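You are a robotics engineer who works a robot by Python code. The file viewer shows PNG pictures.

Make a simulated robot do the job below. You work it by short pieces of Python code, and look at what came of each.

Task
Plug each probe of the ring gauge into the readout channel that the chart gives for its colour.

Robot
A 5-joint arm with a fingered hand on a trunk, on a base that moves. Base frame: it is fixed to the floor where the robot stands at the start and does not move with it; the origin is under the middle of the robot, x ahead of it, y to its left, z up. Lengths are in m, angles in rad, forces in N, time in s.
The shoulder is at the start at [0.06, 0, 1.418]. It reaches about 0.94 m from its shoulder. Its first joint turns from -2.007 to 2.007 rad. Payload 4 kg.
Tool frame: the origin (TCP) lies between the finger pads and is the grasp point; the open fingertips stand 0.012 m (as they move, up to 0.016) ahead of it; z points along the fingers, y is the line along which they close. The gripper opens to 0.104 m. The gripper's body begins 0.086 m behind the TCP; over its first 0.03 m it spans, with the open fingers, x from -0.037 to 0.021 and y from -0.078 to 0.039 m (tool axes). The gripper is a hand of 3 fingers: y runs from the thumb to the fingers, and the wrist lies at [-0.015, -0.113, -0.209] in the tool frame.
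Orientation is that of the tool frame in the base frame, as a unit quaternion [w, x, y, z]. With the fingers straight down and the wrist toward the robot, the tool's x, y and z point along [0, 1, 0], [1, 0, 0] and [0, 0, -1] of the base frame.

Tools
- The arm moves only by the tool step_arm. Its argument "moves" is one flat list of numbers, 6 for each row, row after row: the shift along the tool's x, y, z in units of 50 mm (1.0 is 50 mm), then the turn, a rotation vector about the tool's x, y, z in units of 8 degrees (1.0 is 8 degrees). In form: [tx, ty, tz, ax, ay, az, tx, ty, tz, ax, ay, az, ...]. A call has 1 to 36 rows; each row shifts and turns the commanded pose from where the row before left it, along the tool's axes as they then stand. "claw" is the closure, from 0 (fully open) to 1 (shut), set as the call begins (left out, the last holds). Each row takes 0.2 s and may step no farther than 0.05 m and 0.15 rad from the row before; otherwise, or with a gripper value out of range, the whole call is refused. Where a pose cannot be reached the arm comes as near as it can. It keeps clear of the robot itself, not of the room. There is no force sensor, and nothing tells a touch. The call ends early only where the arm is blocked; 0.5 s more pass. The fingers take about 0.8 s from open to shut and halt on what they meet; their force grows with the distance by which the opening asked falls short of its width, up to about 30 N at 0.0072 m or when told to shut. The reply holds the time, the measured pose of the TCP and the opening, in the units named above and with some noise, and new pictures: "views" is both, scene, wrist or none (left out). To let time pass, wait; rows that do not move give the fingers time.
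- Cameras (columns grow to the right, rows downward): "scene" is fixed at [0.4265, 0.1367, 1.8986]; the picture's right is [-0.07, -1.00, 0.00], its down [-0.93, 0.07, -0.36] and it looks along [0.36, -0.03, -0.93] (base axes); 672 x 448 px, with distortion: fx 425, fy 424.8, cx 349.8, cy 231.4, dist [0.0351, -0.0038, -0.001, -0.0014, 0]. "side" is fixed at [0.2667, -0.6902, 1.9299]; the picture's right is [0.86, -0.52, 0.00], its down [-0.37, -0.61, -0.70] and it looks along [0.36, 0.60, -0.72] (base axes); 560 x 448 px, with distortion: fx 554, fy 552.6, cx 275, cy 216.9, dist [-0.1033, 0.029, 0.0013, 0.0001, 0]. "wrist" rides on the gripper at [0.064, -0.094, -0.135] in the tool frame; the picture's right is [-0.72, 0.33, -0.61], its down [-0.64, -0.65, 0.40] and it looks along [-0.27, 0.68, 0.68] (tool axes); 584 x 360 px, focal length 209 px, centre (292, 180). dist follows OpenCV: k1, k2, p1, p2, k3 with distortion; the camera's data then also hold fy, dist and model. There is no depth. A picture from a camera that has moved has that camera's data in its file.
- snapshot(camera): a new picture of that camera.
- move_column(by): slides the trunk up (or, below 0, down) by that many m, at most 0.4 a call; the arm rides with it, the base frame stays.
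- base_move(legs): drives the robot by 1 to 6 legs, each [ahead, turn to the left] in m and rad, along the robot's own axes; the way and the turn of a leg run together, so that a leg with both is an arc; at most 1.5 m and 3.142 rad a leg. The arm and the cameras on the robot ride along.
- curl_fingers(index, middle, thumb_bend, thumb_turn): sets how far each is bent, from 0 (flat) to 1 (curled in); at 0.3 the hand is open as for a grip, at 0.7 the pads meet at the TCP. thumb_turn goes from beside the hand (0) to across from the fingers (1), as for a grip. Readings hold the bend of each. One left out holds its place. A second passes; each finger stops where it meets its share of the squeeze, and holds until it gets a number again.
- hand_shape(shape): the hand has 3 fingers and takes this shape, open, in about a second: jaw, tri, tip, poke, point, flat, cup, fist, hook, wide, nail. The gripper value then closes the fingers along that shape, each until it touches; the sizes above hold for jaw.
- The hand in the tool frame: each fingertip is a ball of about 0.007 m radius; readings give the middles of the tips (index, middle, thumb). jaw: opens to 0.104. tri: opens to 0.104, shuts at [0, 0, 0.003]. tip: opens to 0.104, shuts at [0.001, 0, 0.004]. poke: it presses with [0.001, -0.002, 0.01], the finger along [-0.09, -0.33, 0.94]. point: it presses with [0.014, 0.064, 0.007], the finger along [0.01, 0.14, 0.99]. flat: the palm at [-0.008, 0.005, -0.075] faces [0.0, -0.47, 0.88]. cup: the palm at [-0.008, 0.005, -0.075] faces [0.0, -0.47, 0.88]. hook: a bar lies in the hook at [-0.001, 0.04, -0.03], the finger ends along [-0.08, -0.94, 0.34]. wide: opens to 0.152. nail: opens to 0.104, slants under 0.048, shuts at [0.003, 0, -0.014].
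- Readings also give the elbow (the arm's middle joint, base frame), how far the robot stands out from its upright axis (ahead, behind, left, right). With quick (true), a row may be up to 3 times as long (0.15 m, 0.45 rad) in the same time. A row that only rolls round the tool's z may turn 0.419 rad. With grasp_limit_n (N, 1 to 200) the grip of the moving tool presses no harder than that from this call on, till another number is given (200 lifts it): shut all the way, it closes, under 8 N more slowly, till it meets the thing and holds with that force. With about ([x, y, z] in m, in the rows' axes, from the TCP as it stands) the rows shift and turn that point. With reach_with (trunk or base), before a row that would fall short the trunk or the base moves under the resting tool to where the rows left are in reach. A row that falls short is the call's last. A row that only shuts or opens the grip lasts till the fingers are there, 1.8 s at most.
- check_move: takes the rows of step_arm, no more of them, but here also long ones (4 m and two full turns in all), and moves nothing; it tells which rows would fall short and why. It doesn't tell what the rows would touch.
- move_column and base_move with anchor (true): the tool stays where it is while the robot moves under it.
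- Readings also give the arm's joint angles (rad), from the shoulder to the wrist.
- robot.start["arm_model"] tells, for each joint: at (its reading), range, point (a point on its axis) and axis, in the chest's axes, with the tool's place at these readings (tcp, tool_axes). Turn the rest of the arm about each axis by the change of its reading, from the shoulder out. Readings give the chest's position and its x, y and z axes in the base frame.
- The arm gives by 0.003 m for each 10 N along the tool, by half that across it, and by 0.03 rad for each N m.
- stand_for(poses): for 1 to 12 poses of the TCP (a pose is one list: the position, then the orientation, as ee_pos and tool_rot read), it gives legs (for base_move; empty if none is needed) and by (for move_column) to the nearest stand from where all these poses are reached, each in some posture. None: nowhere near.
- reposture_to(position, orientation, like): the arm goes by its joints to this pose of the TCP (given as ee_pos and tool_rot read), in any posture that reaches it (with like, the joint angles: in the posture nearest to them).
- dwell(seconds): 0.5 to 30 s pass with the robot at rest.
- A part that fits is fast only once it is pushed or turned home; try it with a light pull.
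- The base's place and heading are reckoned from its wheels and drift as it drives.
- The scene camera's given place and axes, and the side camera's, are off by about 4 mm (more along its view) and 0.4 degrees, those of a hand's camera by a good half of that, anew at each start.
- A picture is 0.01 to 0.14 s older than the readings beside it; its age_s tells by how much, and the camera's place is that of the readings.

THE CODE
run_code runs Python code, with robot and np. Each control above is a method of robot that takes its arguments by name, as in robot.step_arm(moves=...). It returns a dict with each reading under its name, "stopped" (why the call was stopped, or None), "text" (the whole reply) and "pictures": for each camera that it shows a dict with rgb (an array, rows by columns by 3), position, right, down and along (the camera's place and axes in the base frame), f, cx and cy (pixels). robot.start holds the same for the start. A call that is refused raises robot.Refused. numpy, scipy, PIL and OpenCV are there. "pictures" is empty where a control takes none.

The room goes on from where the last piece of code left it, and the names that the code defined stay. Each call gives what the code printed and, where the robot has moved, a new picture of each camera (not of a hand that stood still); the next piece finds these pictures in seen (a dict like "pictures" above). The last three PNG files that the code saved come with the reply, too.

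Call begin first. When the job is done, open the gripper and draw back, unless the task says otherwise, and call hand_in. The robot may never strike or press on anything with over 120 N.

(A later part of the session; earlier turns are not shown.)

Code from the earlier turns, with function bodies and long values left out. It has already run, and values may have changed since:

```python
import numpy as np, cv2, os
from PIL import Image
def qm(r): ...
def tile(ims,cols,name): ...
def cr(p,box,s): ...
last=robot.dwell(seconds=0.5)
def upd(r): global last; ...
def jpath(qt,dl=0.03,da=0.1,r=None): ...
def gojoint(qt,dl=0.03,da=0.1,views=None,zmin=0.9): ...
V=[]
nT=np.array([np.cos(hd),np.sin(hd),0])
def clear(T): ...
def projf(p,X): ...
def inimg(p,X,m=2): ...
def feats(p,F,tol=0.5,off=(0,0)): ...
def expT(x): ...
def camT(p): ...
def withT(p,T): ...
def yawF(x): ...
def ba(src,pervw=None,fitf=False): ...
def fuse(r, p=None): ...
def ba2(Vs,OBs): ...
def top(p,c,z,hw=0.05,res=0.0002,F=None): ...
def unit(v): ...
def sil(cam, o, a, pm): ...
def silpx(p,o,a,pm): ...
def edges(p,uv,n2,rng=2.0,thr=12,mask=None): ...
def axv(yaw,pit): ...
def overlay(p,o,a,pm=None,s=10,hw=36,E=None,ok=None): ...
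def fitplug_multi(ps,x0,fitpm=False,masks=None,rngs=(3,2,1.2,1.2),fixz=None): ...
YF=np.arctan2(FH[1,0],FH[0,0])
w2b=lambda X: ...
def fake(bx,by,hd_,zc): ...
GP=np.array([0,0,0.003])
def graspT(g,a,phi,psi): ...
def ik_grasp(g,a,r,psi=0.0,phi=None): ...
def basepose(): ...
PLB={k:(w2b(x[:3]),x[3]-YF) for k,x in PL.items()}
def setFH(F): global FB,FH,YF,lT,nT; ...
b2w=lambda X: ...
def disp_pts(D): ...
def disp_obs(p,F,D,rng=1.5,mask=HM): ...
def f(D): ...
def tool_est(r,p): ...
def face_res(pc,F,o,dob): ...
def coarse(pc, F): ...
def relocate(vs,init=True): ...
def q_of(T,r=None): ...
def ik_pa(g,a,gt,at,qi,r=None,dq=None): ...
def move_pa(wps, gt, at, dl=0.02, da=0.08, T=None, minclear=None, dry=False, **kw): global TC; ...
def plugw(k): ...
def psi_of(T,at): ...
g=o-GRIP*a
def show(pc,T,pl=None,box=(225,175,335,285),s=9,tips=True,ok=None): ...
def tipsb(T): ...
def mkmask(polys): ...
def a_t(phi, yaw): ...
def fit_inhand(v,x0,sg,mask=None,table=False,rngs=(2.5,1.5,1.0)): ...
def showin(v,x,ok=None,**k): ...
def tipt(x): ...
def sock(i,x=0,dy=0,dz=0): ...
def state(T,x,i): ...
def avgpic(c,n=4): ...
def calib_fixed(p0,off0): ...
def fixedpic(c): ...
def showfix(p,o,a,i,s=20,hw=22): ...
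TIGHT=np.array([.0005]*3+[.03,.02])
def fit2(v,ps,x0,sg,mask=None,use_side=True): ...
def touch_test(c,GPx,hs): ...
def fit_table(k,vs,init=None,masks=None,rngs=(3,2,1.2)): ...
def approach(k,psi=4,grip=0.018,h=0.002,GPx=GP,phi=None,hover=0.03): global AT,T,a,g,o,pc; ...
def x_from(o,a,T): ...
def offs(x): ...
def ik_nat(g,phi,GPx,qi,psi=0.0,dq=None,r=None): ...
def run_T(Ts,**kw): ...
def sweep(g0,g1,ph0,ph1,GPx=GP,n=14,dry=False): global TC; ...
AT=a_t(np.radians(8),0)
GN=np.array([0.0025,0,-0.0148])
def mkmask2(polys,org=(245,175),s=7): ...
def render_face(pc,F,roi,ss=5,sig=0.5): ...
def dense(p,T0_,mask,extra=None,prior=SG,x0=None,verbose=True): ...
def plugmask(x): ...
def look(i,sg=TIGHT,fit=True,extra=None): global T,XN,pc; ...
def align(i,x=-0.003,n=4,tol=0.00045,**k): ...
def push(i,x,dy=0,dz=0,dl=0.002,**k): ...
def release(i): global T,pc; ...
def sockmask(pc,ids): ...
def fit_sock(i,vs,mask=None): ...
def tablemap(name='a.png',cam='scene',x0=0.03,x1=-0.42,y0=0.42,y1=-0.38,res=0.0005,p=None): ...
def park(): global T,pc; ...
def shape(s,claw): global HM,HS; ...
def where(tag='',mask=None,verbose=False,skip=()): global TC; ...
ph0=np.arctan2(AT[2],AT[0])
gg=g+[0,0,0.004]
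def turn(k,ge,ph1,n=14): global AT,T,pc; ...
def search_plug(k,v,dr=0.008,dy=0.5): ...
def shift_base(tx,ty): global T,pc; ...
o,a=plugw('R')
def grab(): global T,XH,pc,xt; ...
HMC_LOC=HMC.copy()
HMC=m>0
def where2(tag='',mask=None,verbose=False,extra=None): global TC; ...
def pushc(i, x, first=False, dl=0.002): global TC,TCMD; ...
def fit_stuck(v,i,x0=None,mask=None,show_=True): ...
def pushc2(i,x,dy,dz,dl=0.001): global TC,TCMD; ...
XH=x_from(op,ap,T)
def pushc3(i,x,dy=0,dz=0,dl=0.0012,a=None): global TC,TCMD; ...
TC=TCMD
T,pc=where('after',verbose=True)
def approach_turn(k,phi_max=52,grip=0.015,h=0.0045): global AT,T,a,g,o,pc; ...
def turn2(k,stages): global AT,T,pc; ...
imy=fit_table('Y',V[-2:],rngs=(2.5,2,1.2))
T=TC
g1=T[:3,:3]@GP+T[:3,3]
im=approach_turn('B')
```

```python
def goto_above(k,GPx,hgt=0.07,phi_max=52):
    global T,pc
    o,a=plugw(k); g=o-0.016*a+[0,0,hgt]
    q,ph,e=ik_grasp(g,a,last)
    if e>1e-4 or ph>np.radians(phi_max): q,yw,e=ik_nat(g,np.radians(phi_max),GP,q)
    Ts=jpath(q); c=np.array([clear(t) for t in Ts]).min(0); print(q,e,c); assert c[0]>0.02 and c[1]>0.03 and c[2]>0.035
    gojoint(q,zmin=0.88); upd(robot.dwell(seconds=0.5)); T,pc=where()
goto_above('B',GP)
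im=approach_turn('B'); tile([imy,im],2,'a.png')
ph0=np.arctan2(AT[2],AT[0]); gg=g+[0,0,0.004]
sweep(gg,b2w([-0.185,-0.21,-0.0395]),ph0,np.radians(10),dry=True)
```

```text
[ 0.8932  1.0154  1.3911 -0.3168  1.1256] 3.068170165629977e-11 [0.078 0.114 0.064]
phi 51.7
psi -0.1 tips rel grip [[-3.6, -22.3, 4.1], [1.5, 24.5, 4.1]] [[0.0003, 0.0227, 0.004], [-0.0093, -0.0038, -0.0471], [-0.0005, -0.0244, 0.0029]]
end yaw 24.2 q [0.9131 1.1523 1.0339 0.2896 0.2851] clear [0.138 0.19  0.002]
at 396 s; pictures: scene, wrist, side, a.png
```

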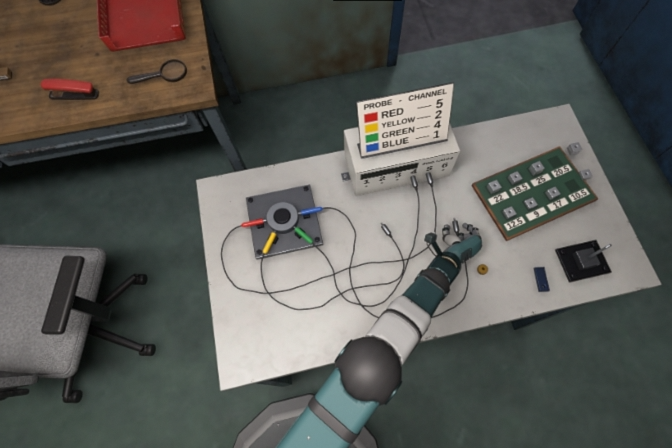

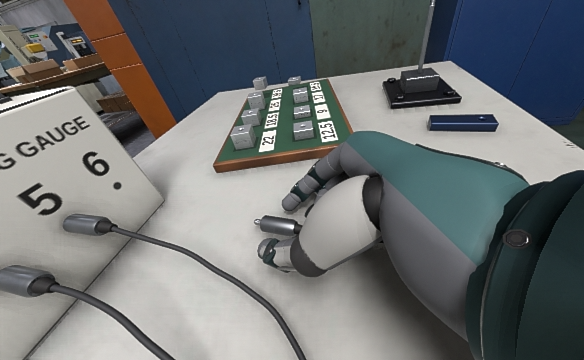

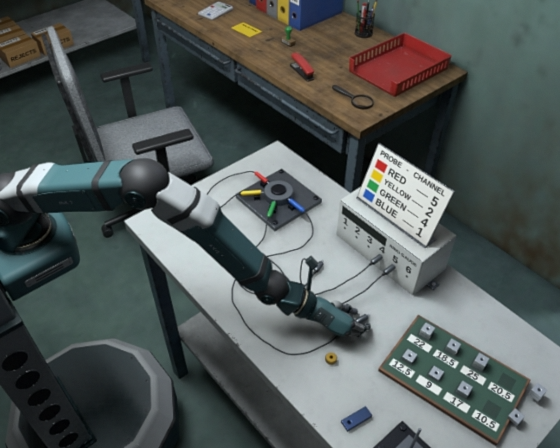

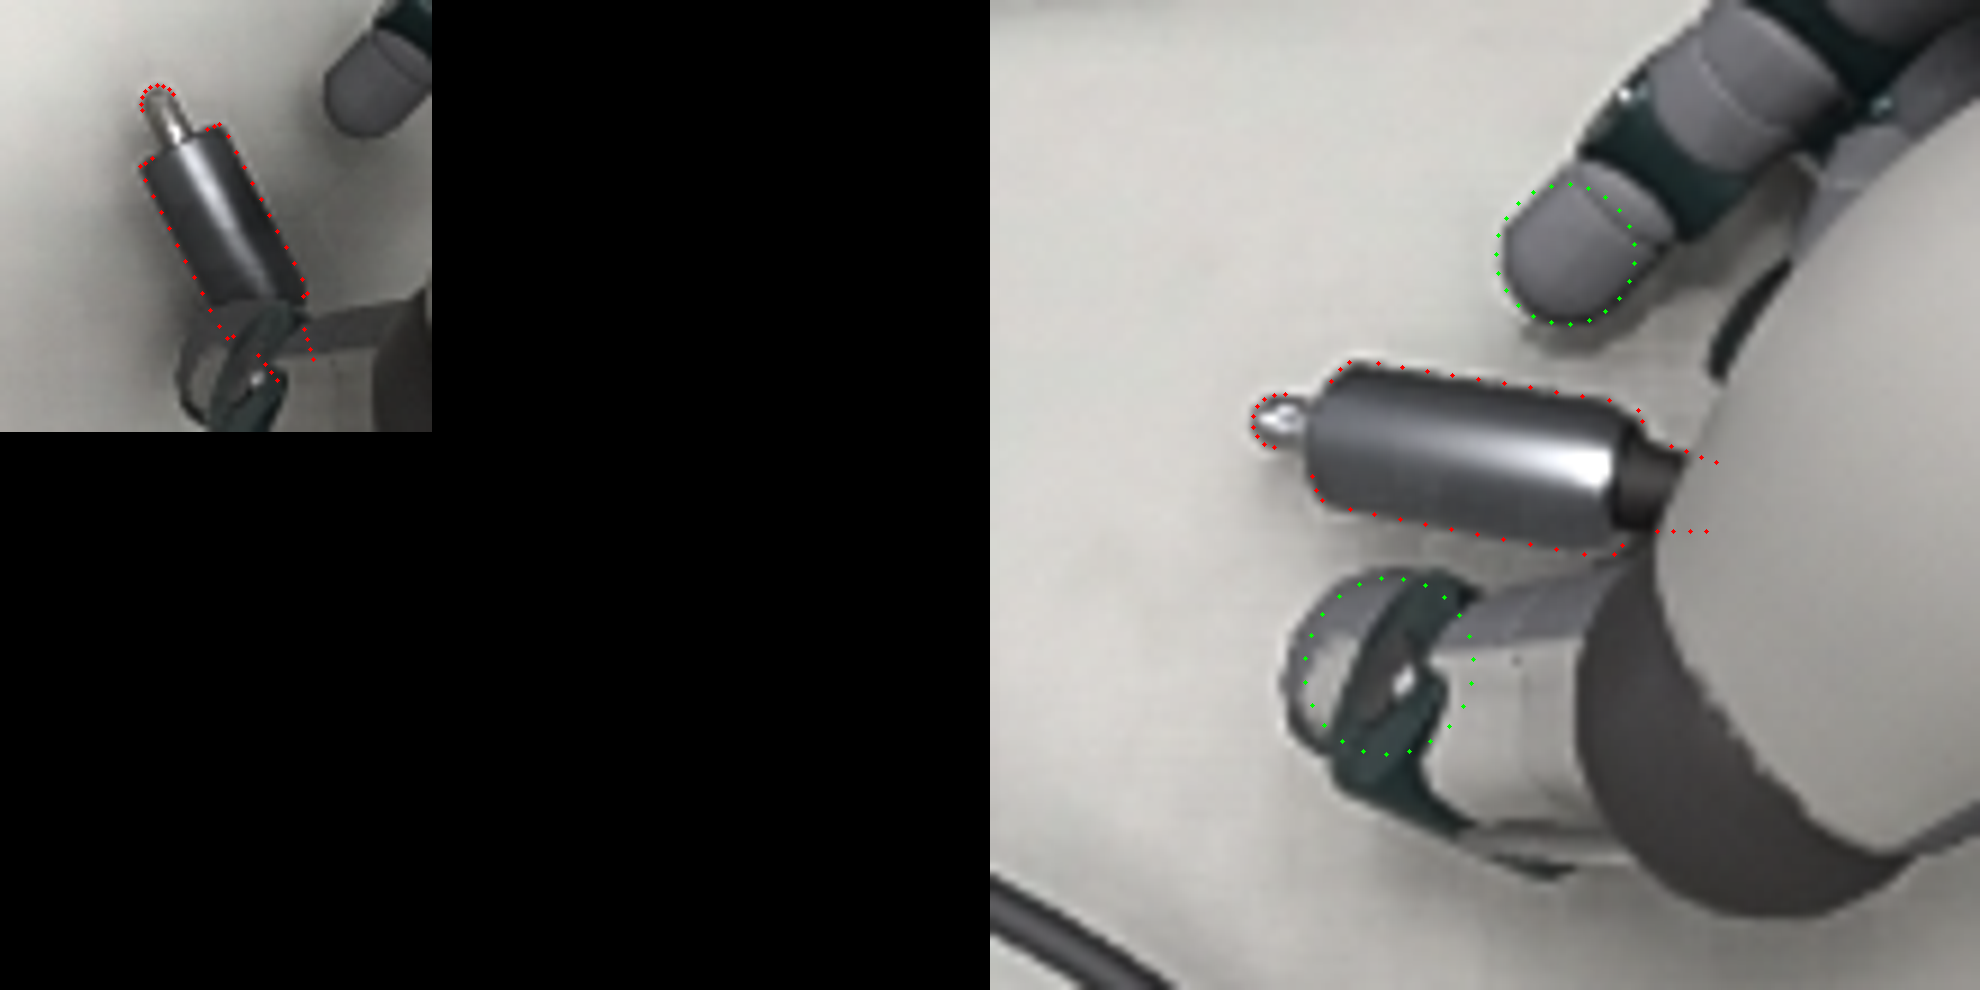

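```python
_sp=search_plug
def search_plug(k,v,dr=0.012,dy=0.5): return _sp(k,v,dr,dy)
sweep(gg,b2w([-0.152,-0.202,-0.0395]),ph0,np.radians(10),dry=True)
tile(turn2('B',[((-0.152,-0.202),10,16)]),3,'a.png')
print(np.degrees(ik_grasp(plugw('B')[0]-0.018*plugw('B')[1],plugw('B')[1],last)[1]))
```

```text
end yaw 26.5 q [0.8728 1.2097 0.917  0.3492 0.2851] clear [0.126 0.164 0.002]
0.0098 [[0.001, 0.009, 0.0046], [-0.0092, -0.002, -0.0509], [0.0002, -0.0158, 0.0034]]
end yaw 26.5 q [0.8729 1.2098 0.9169 0.3492 0.285 ] clear [0.126 0.164 0.002]
0.0091 [[0.001, 0.009, 0.0046], [-0.0086, -0.0025, -0.0527], [0.0, -0.0139, 0.002]]
B [-136.1 -197.8  -43.5] 7.7 err 0.1 63
26.897261714949178
at 405 s; pictures: scene, wrist, side, a.png
```

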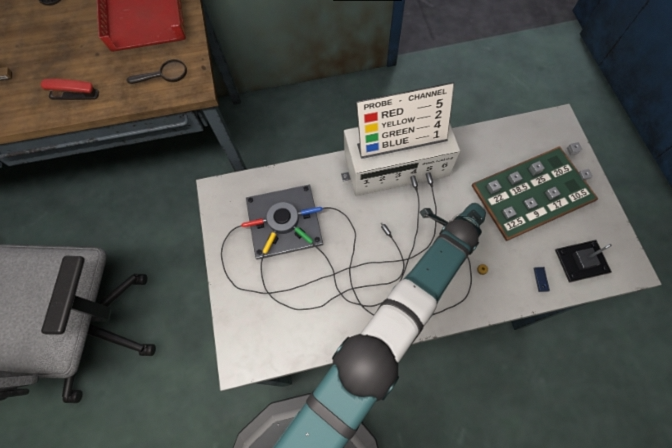

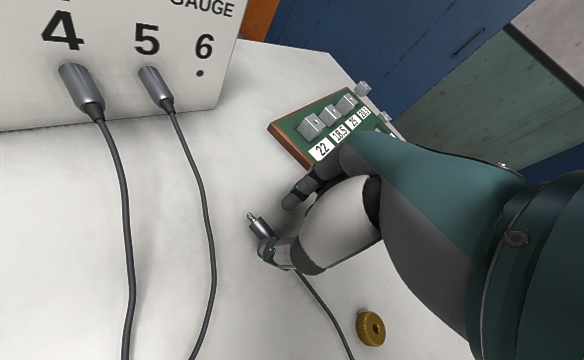

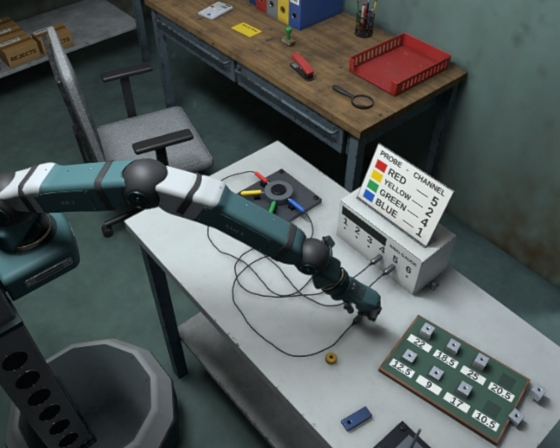

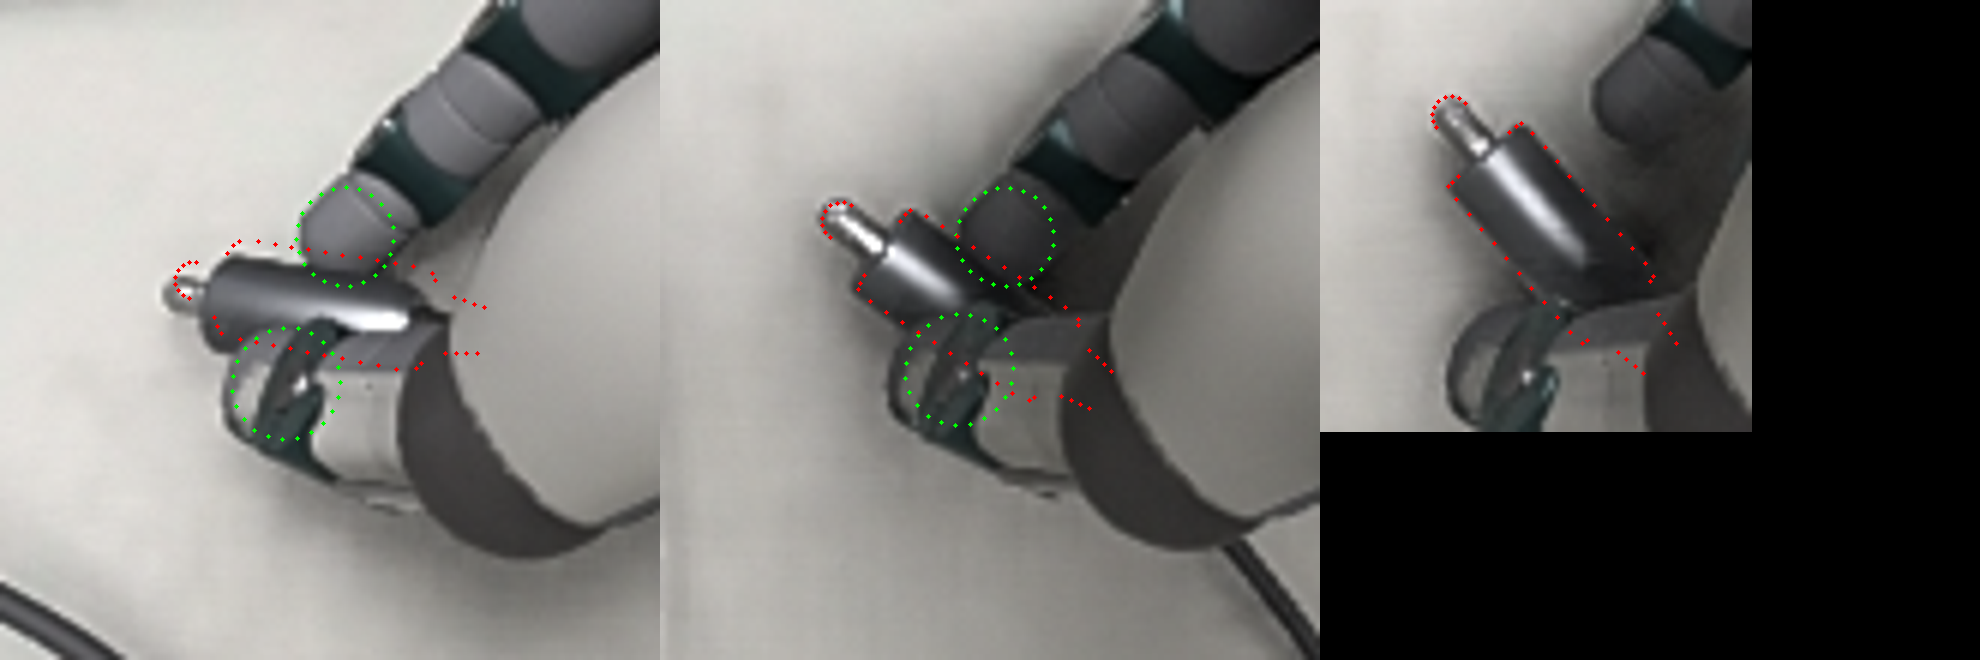

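```python
def approach_nail(k,phi_max=23.5,grip=0.019,h=0.001):
    global AT,g,o,a,T,pc
    o,a=plugw(k); g=o-grip*a
    q,ph,e=ik_grasp(g,a,last); ah=a
    if ph>np.radians(phi_max):
        ph=np.radians(phi_max); q,yw,e=ik_nat(g,ph,GN,qm(last)); ah=axv(yw,0); print('hand yaw',np.degrees(yw-YF).round(1),'plug yaw',np.degrees(PLB[k][1]).round(1),e)
    AT=a_t(ph,0); print('phi',np.degrees(ph).round(1))
    T,pc=where(); g0=T[:3,:3]@GN+T[:3,3]; zt=max(g0[2],g[2]+0.03)
    move_pa([(np.r_[g[:2],zt],ah),(g+[0,0,0.014],ah)],GN,AT,dl=0.015,minclear=(0.01,0.02,0.003)); upd(robot.dwell(seconds=0.5))
    T,pc=where(); move_pa([(g+[0,0,h+0.0035],ah)],GN,AT,dl=0.005); upd(robot.dwell(seconds=0.5))
    T,pc=where(); move_pa([(g+[0,0,h],ah)],GN,AT,dl=0.005); upd(robot.dwell(seconds=0.5))
    T,pc=where(); print('psi',psi_of(T,AT).round(1),'tips rel grip',((tipsb(T)-w2b(g))*1000).round(1).tolist(),last['fingertips'])
    fit_table(k,V[-1:],rngs=(3,2,1.2)); o,a=plugw(k); print(x_from(o,a,T))
    return show(pc,T,(o,a))
shape('nail',0.76)
Image.fromarray(approach_nail('B')).save('a.png')
```

```text
nail 0.0247 [[0.0012, 0.02, -0.0141], [-0.0078, -0.0043, -0.0471], [0.0033, -0.0201, -0.015]]
hand yaw 11.2 plug yaw 7.7 1.797246722825648e-10
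phi 23.5
psi -0.0 tips rel grip [[3.5, -19.9, 1.2], [-4.5, 21.0, 2.7]] [[0.0012, 0.02, -0.0141], [-0.0078, -0.0043, -0.0471], [0.002, -0.0217, -0.0154]]
B [-136.3 -197.9  -43.5] 8.8 err 0.16 33
[ 0.0184  0.0011 -0.0053  0.4087  0.0424]
at 413 s; pictures: scene, wrist, side, a.png
```

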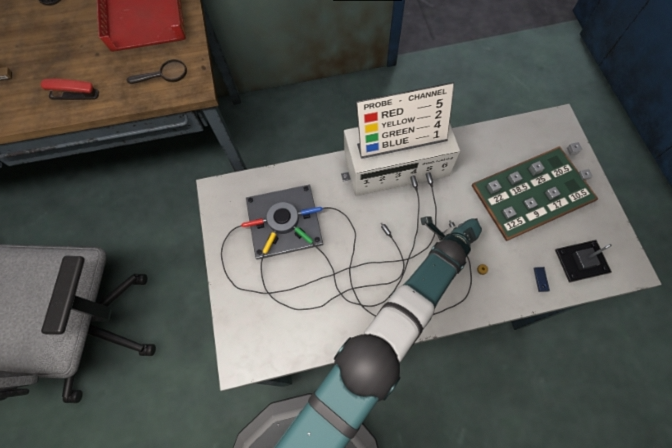

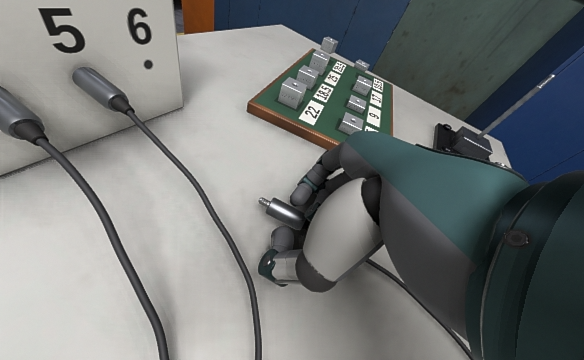

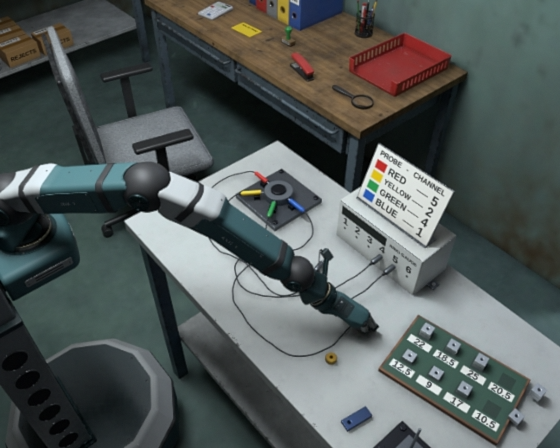

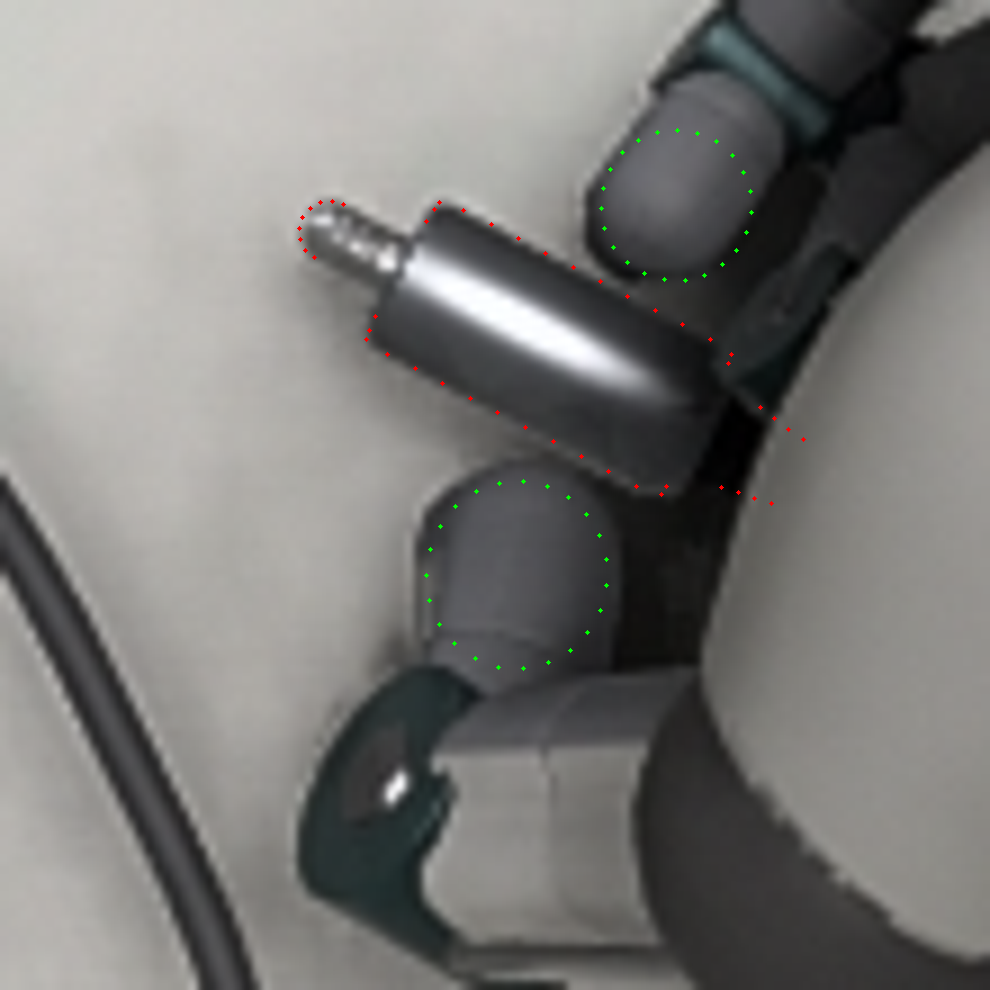

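```python
HMC_FIT=HMC.copy(); HMC=HMC_LOC.copy()
tile(grab(),2,'a.png'); HMC=HMC_FIT.copy()
```

```text
0.0081 [0.74, 0.98, 0.5, 1.0] [[0.0034, 0.0103, -0.014], [-0.0086, -0.0027, -0.0543], [0.0029, -0.014, -0.0147]]
tips z [2.1104 2.527 ]
inhand o [19.1 -0.6 -4.9] phi,yaw [24.7  3.9] tip [28.3  0.1 -0.7] n 21 rms 0.81 sd [0.1 0.1 0.2] [1.  0.8]
inhand o [19.  -0.4 -5.1] phi,yaw [25.8  4.4] tip [28.1  0.4 -0.7] n 19 rms 0.68 sd [0.1 0.3 0.4] [0.9 0.7]
  t 417.7 0.0079 [0.75, 1.0, 0.5, 1.0] [0.0037, 0.0103, -0.0135] [0.0029, -0.014, -0.0147]
inhand o [18.9 -1.3 -4.9] phi,yaw [26.3  3.1] tip [28.  -0.7 -0.4] n 20 rms 0.61 sd [0.2 0.4 0.6] [1.  0.7]
  t 420.7 0.0073 [0.75, 1.0, 0.5, 1.0] [0.0037, 0.0103, -0.0135] [0.0033, -0.0131, -0.0149]
inhand o [18.8 -1.4 -5. ] phi,yaw [26.9  2.7] tip [27.9 -0.9 -0.4] n 21 rms 0.68 sd [0.2 0.4 0.6] [1.  0.8]
at 421 s; pictures: scene, wrist, side, a.png
```

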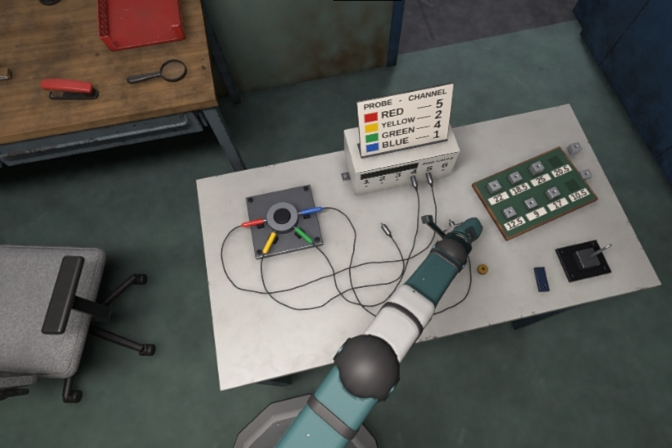

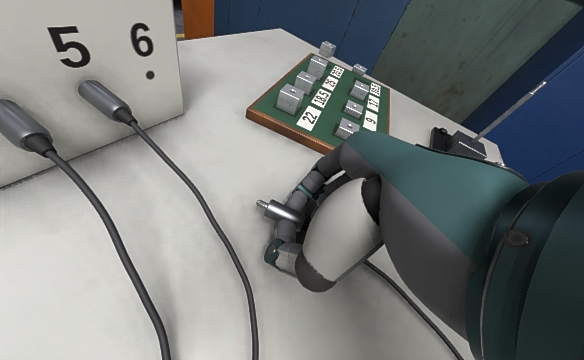

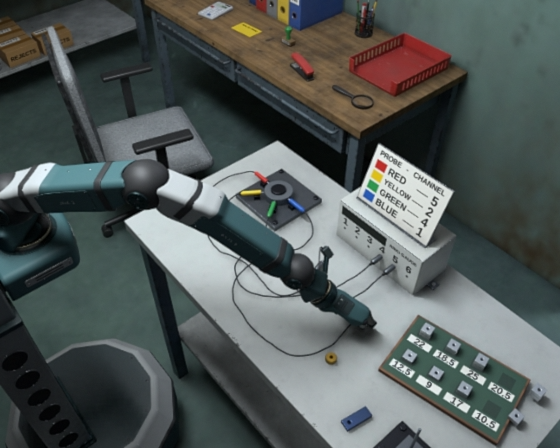

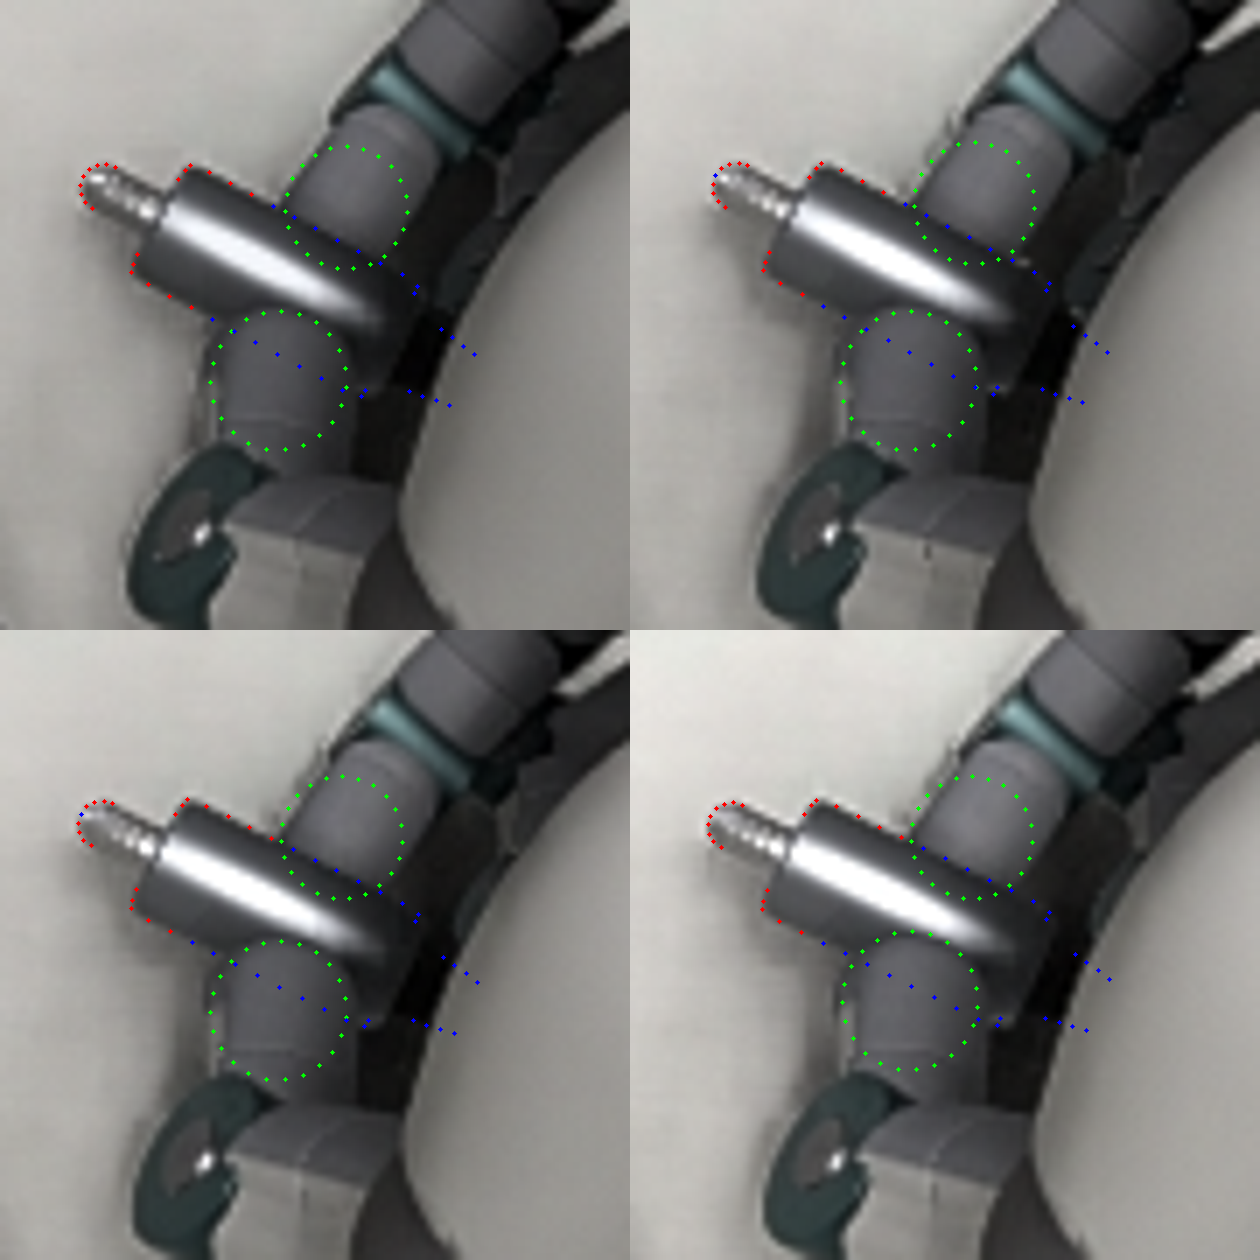

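```python
tp=T[:3,:3]@tipt(XH)+T[:3,3]; ac=T[:3,:3]@a_t(*XH[3:]); ay=lambda d:axv(YF+np.radians(d),0)
wps=[(tp+[0,0,0.03],ac),(b2w([-0.17,-0.17,0.06]),ay(10)),(b2w([-0.21,-0.03,0.08]),ay(25)),(b2w([-0.2,0.13,0.06]),ay(25))]
Ts=move_pa(wps,tipt(XH),a_t(*XH[3:]),dry=True)
r=move_pa(wps,tipt(XH),a_t(*XH[3:]),dl=0.012,da=0.05,minclear=(0.03,0.03,-0.003)); upd(robot.dwell(seconds=0.5))
T,pc=where2('carry'); x,ok=fit_inhand(V[-1],XH,TIGHT,mask=HMC_LOC); print(last['gripper_width'])
Image.fromarray(cr(avgpic('side'),(180,160,420,380),5)).save('a.png')
```

```text
Traceback (most recent call last):
  File "code75", line 4, in <module>
    Ts=move_pa(wps,tipt(XH),a_t(*XH[3:]),dry=True)
  File "code20", line 34, in move_pa
    q,e=ik_pa(g0+(g-g0)*k/n,unit(a0+(a-a0)*k/n),gt,at,q,dq=dq); assert e<3e-4,('unreachable',e,q); Ts.append(fk(q))
                                                                       ^^^^^^
AssertionError: ('unreachable', np.float64(0.0016375803105408205), array([ 0.8518,  0.9116,  1.9371, -1.3149,  0.2418]))
at 421 s; pictures: none, as the robot has not moved
```

```python
wps=[(tp+[0,0,0.03],ac),(b2w([-0.17,-0.17,0.06]),ay(5)),(b2w([-0.21,-0.03,0.08]),ay(5)),(b2w([-0.2,0.13,0.06]),ay(10))]
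Ts=move_pa(wps,tipt(XH),a_t(*XH[3:]),dry=True)
r=move_pa(wps,tipt(XH),a_t(*XH[3:]),dl=0.012,da=0.05,minclear=(0.03,0.03,-0.003)); upd(robot.dwell(seconds=0.5))
T,pc=where2('carry'); x,ok=fit_inhand(V[-1],XH,TIGHT,mask=HMC_LOC); print(last['gripper_width'])
Image.fromarray(cr(avgpic('side'),(180,160,420,380),5)).save('a.png')
```

```text
rows 24 clear [0.139 0.172 0.009] q [ 0.5871  0.4091  2.1933 -0.0338  0.9717]
inhand o [18.8 -1.5 -5. ] phi,yaw [27.7  2.6] tip [27.8 -1.1 -0.3] n 21 rms 0.58 sd [0.1 0.3 0.4] [0.8 0.6]
0.0073
at 429 s; pictures: scene, wrist, side, a.png
```

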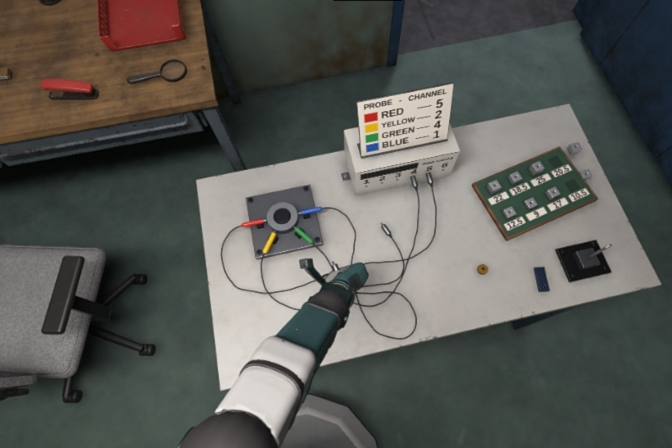

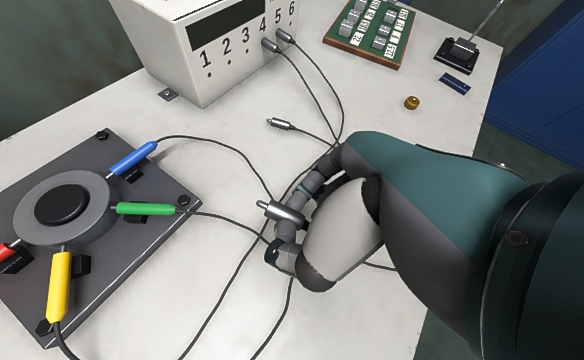

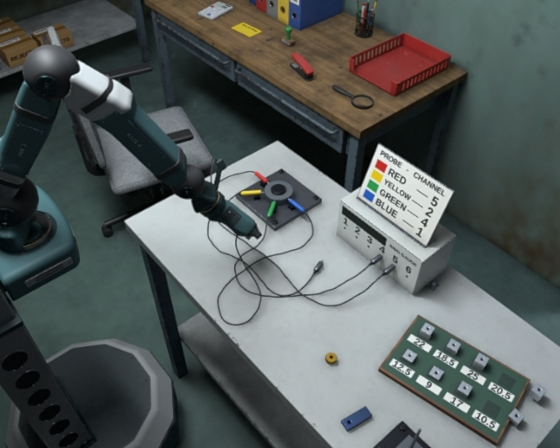

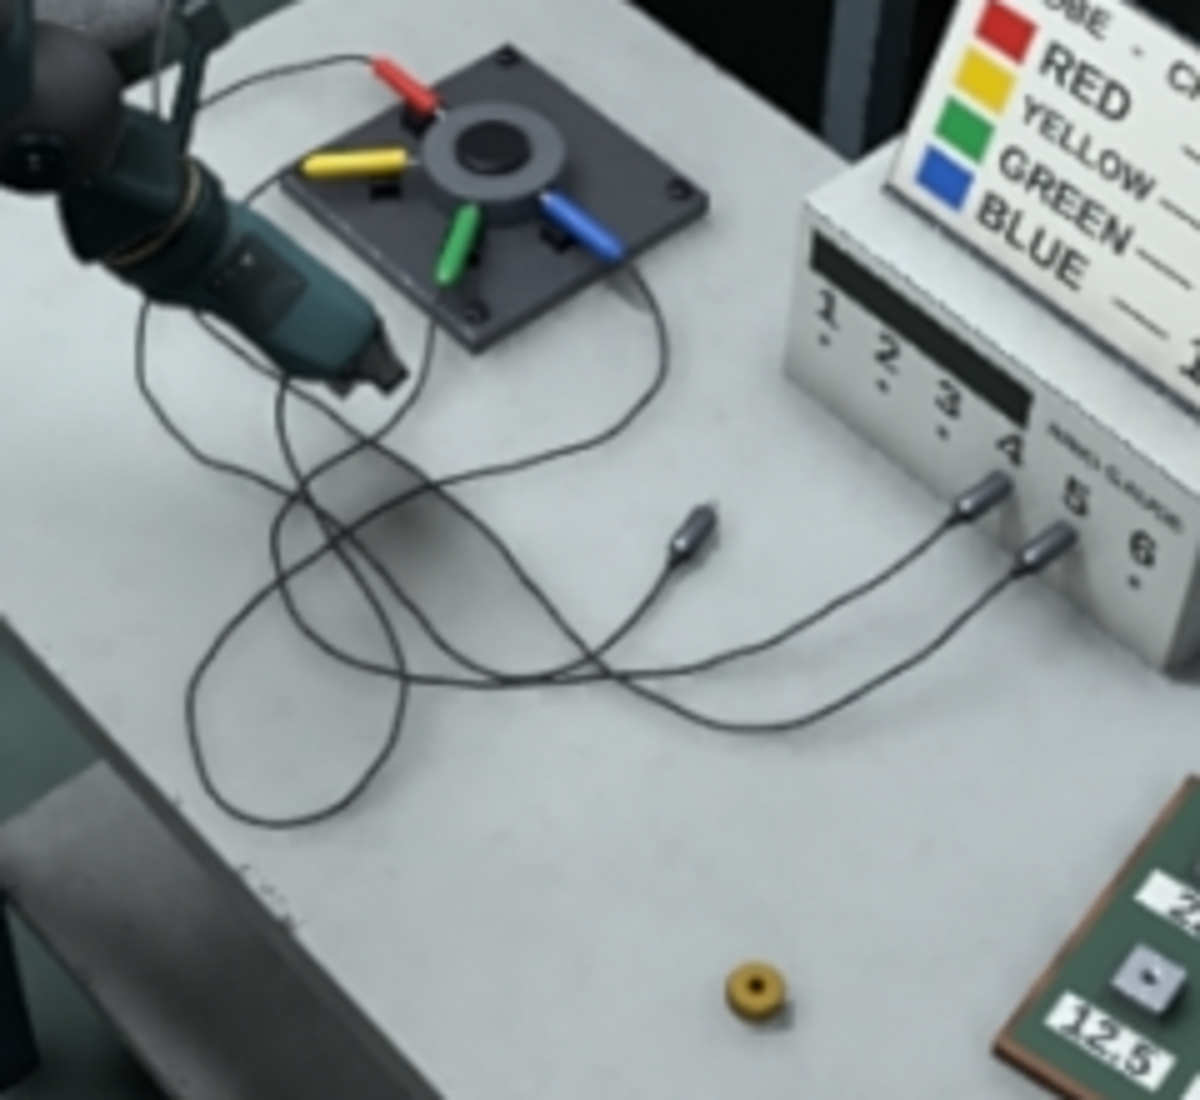

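```python
XH=x.copy()
wps=[(b2w([-0.11,0.11,0.025]),ay(0)),(b2w([-0.06,0.06,0.012]),ay(0)),(sock(1,-0.035,0.008,0.0),nT),(sock(1,-0.02),nT)]
move_pa(wps+[(sock(1,0.016),nT)],tipt(XH),a_t(*XH[3:]),dry=True)
r=move_pa(wps,tipt(XH),a_t(*XH[3:]),dl=0.01,da=0.05,minclear=(0.015,0.03,0.02))
t,im=look(1,sg=np.array([.0005]*3+[.06,.04])); Image.fromarray(cv2.resize(im,None,fx=1.5,fy=1.5)).save('a.png')
```

```text
rows 15 clear [0.004 0.044 0.033] q [0.5633 1.1204 1.0141 0.5139 1.2092]
inhand o [19.5 -0.7 -5.3] phi,yaw [26.9  6. ] tip [28.6  0.4 -0.7] n 28 rms 1.01 sd [0.1 0.3 0.4] [0.8 0.5]
tip rel socket mm [-20.77  -4.88  -0.15] yaw,pitch deg [-3.7 -0.8] psi 22.5
   t 435.4 width 0.0076 [0.0037, 0.0103, -0.0135] [0.0038, -0.0137, -0.0152]
at 435 s; pictures: scene, wrist, side, a.png
```

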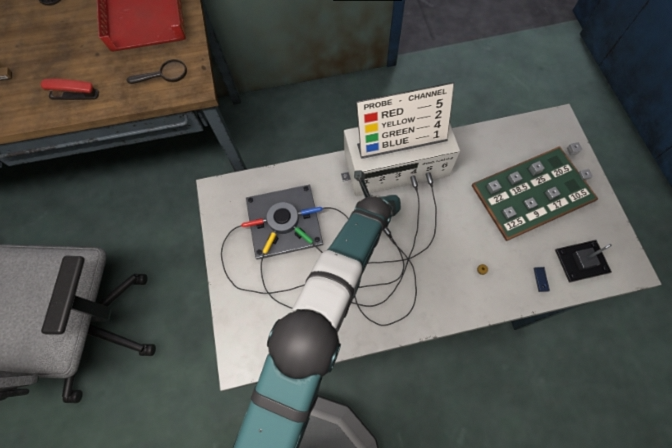

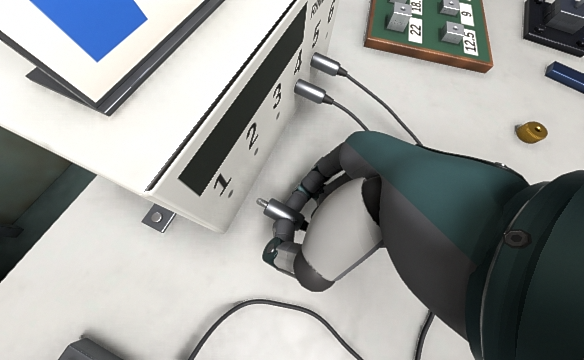

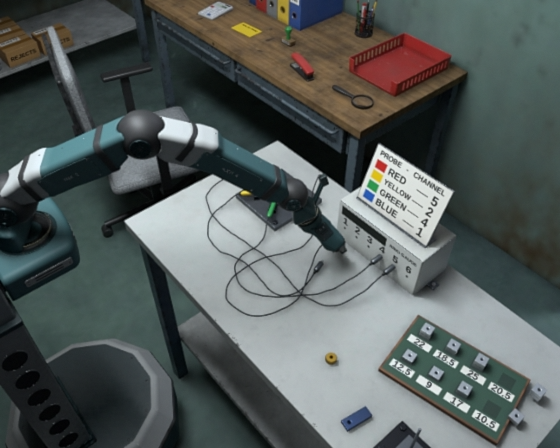

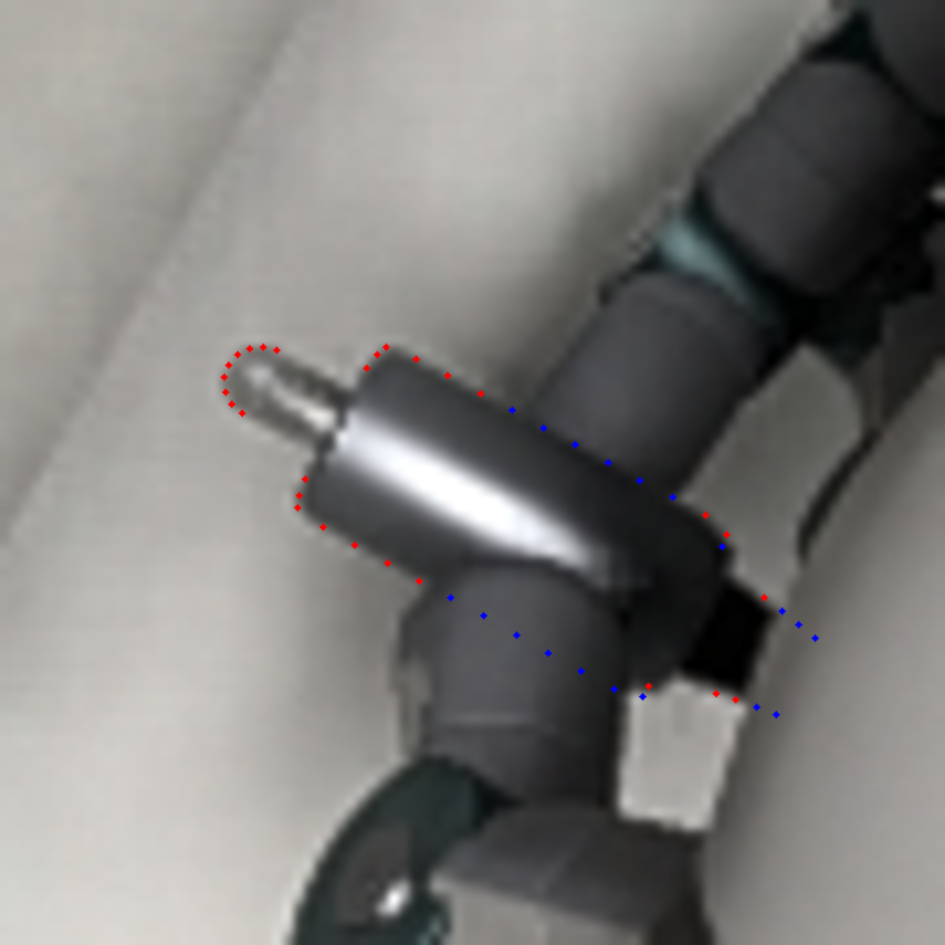

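```python
XH=XN.copy()
move_pa([(sock(1,-0.008),nT)],tipt(XH),a_t(*XH[3:]),dl=0.004,da=0.03,minclear=(0.005,0.02,0.0)); t,im=look(1); XH[:]=0.5*(XH+XN)
ims=[im]+align(1,n=3,tol=0.0007); tile(ims,2,'a.png')
```

```text
inhand o [19.1 -2.1 -5.9] phi,yaw [26.9  3.1] tip [28.2 -1.6 -1.3] n 29 rms 0.85 sd [0.2 0.4 0.6] [0.9 0.6]
tip rel socket mm [-9.29  3.17  0.84] yaw,pitch deg [2.6 1.2] psi 20.0
   t 437.1 width 0.0076 [0.0037, 0.0103, -0.0135] [0.0033, -0.0147, -0.0152]
inhand o [19.1 -2.  -5.6] phi,yaw [26.4  2.5] tip [28.2 -1.5 -1.1] n 29 rms 1.23 sd [0.1 0.3 0.4] [0.9 0.6]
tip rel socket mm [-2.89 -0.42  1.04] yaw,pitch deg [1.9 1. ] psi 21.3
   t 438.4 width 0.0076 [0.0037, 0.0103, -0.0135] [0.0033, -0.0147, -0.0152]
inhand o [19.1 -2.  -5.6] phi,yaw [26.6  2.7] tip [28.2 -1.5 -1.1] n 29 rms 0.95 sd [0.1 0.3 0.4] [0.9 0.6]
tip rel socket mm [-3.04  0.88  0.56] yaw,pitch deg [1.9 0.8] psi 21.3
   t 439.6 width 0.0076 [0.0037, 0.0103, -0.0135] [0.0033, -0.0147, -0.0152]
at 440 s; pictures: scene, wrist, side, a.png
```

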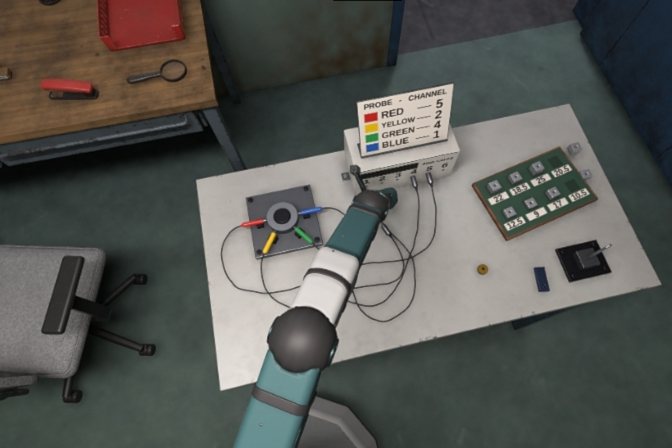

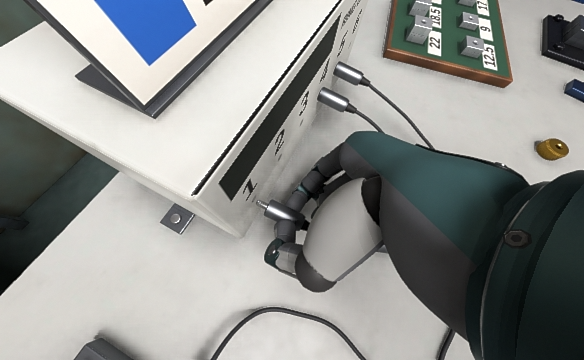

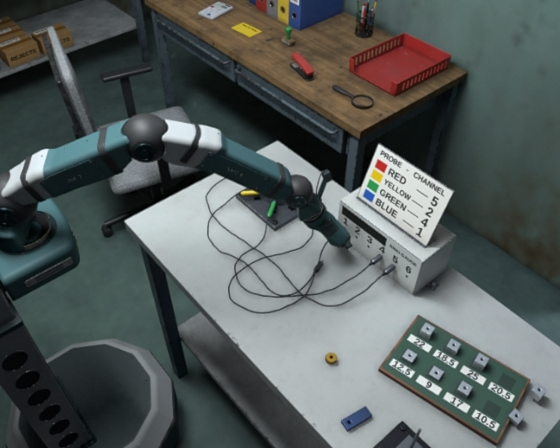

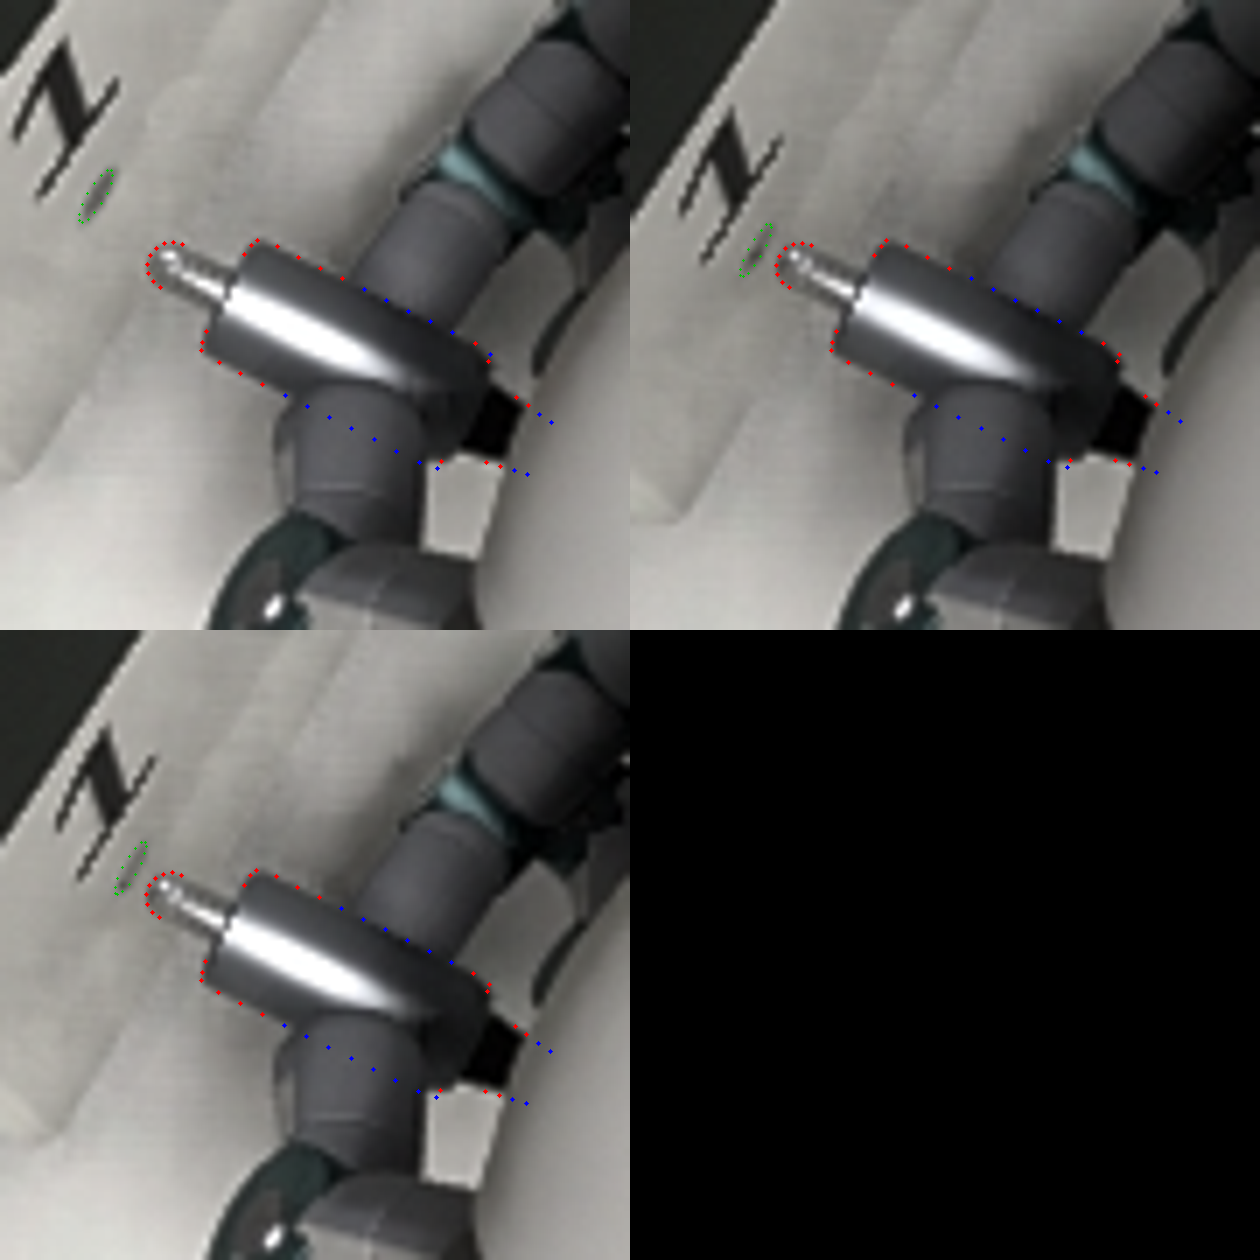

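```python
XH=XN.copy(); TCMD=TC.copy()
im1=pushc3(1,-0.0025,0.0002,0.0002,a=ay(-2))
im2=pushc3(1,0.0045,0.0002,0.0002,a=ay(-2),dl=0.002)
x,im3=fit_stuck(V[-1],1,[-0.0065,0,0,0.02,0]); tile([im1,im2,im3],3,'a.png')
```

```text
tip rel socket mm [-1.83  1.78  0.54] yaw,pitch deg [-2.3  0.3] psi 24.5
   t 441.3 width 0.0076 [0.0037, 0.0103, -0.0135] [0.0033, -0.0147, -0.0152]
   lag mm (box axes) [0.67 1.58 0.34] tips [[-29.2, -9.1, -4.9], [-30.6, 13.1, 6.7]] clear (np.float64(0.022), np.float64(0.058), np.float64(0.032))
tip rel socket mm [ 4.14  1.08 -0.03] yaw,pitch deg [-2.4  0.4] psi 24.7
   t 443.1 width 0.0074 [0.0031, 0.0103, -0.0136] [0.0025, -0.0131, -0.0156]
   lag mm (box axes) [-0.36  0.88 -0.23] tips [[-23.8, -9.7, -5.7], [-25.5, 11.0, 5.4]] clear (np.float64(0.016), np.float64(0.052), np.float64(0.032))
gap, dy, dz mm [-6.38 -0.14 -0.05] yaw,pitch [-3.6  3.8] sd [0.24 0.14 0.48] [0.5 2.7] n 21
at 443 s; pictures: scene, wrist, side, a.png
```

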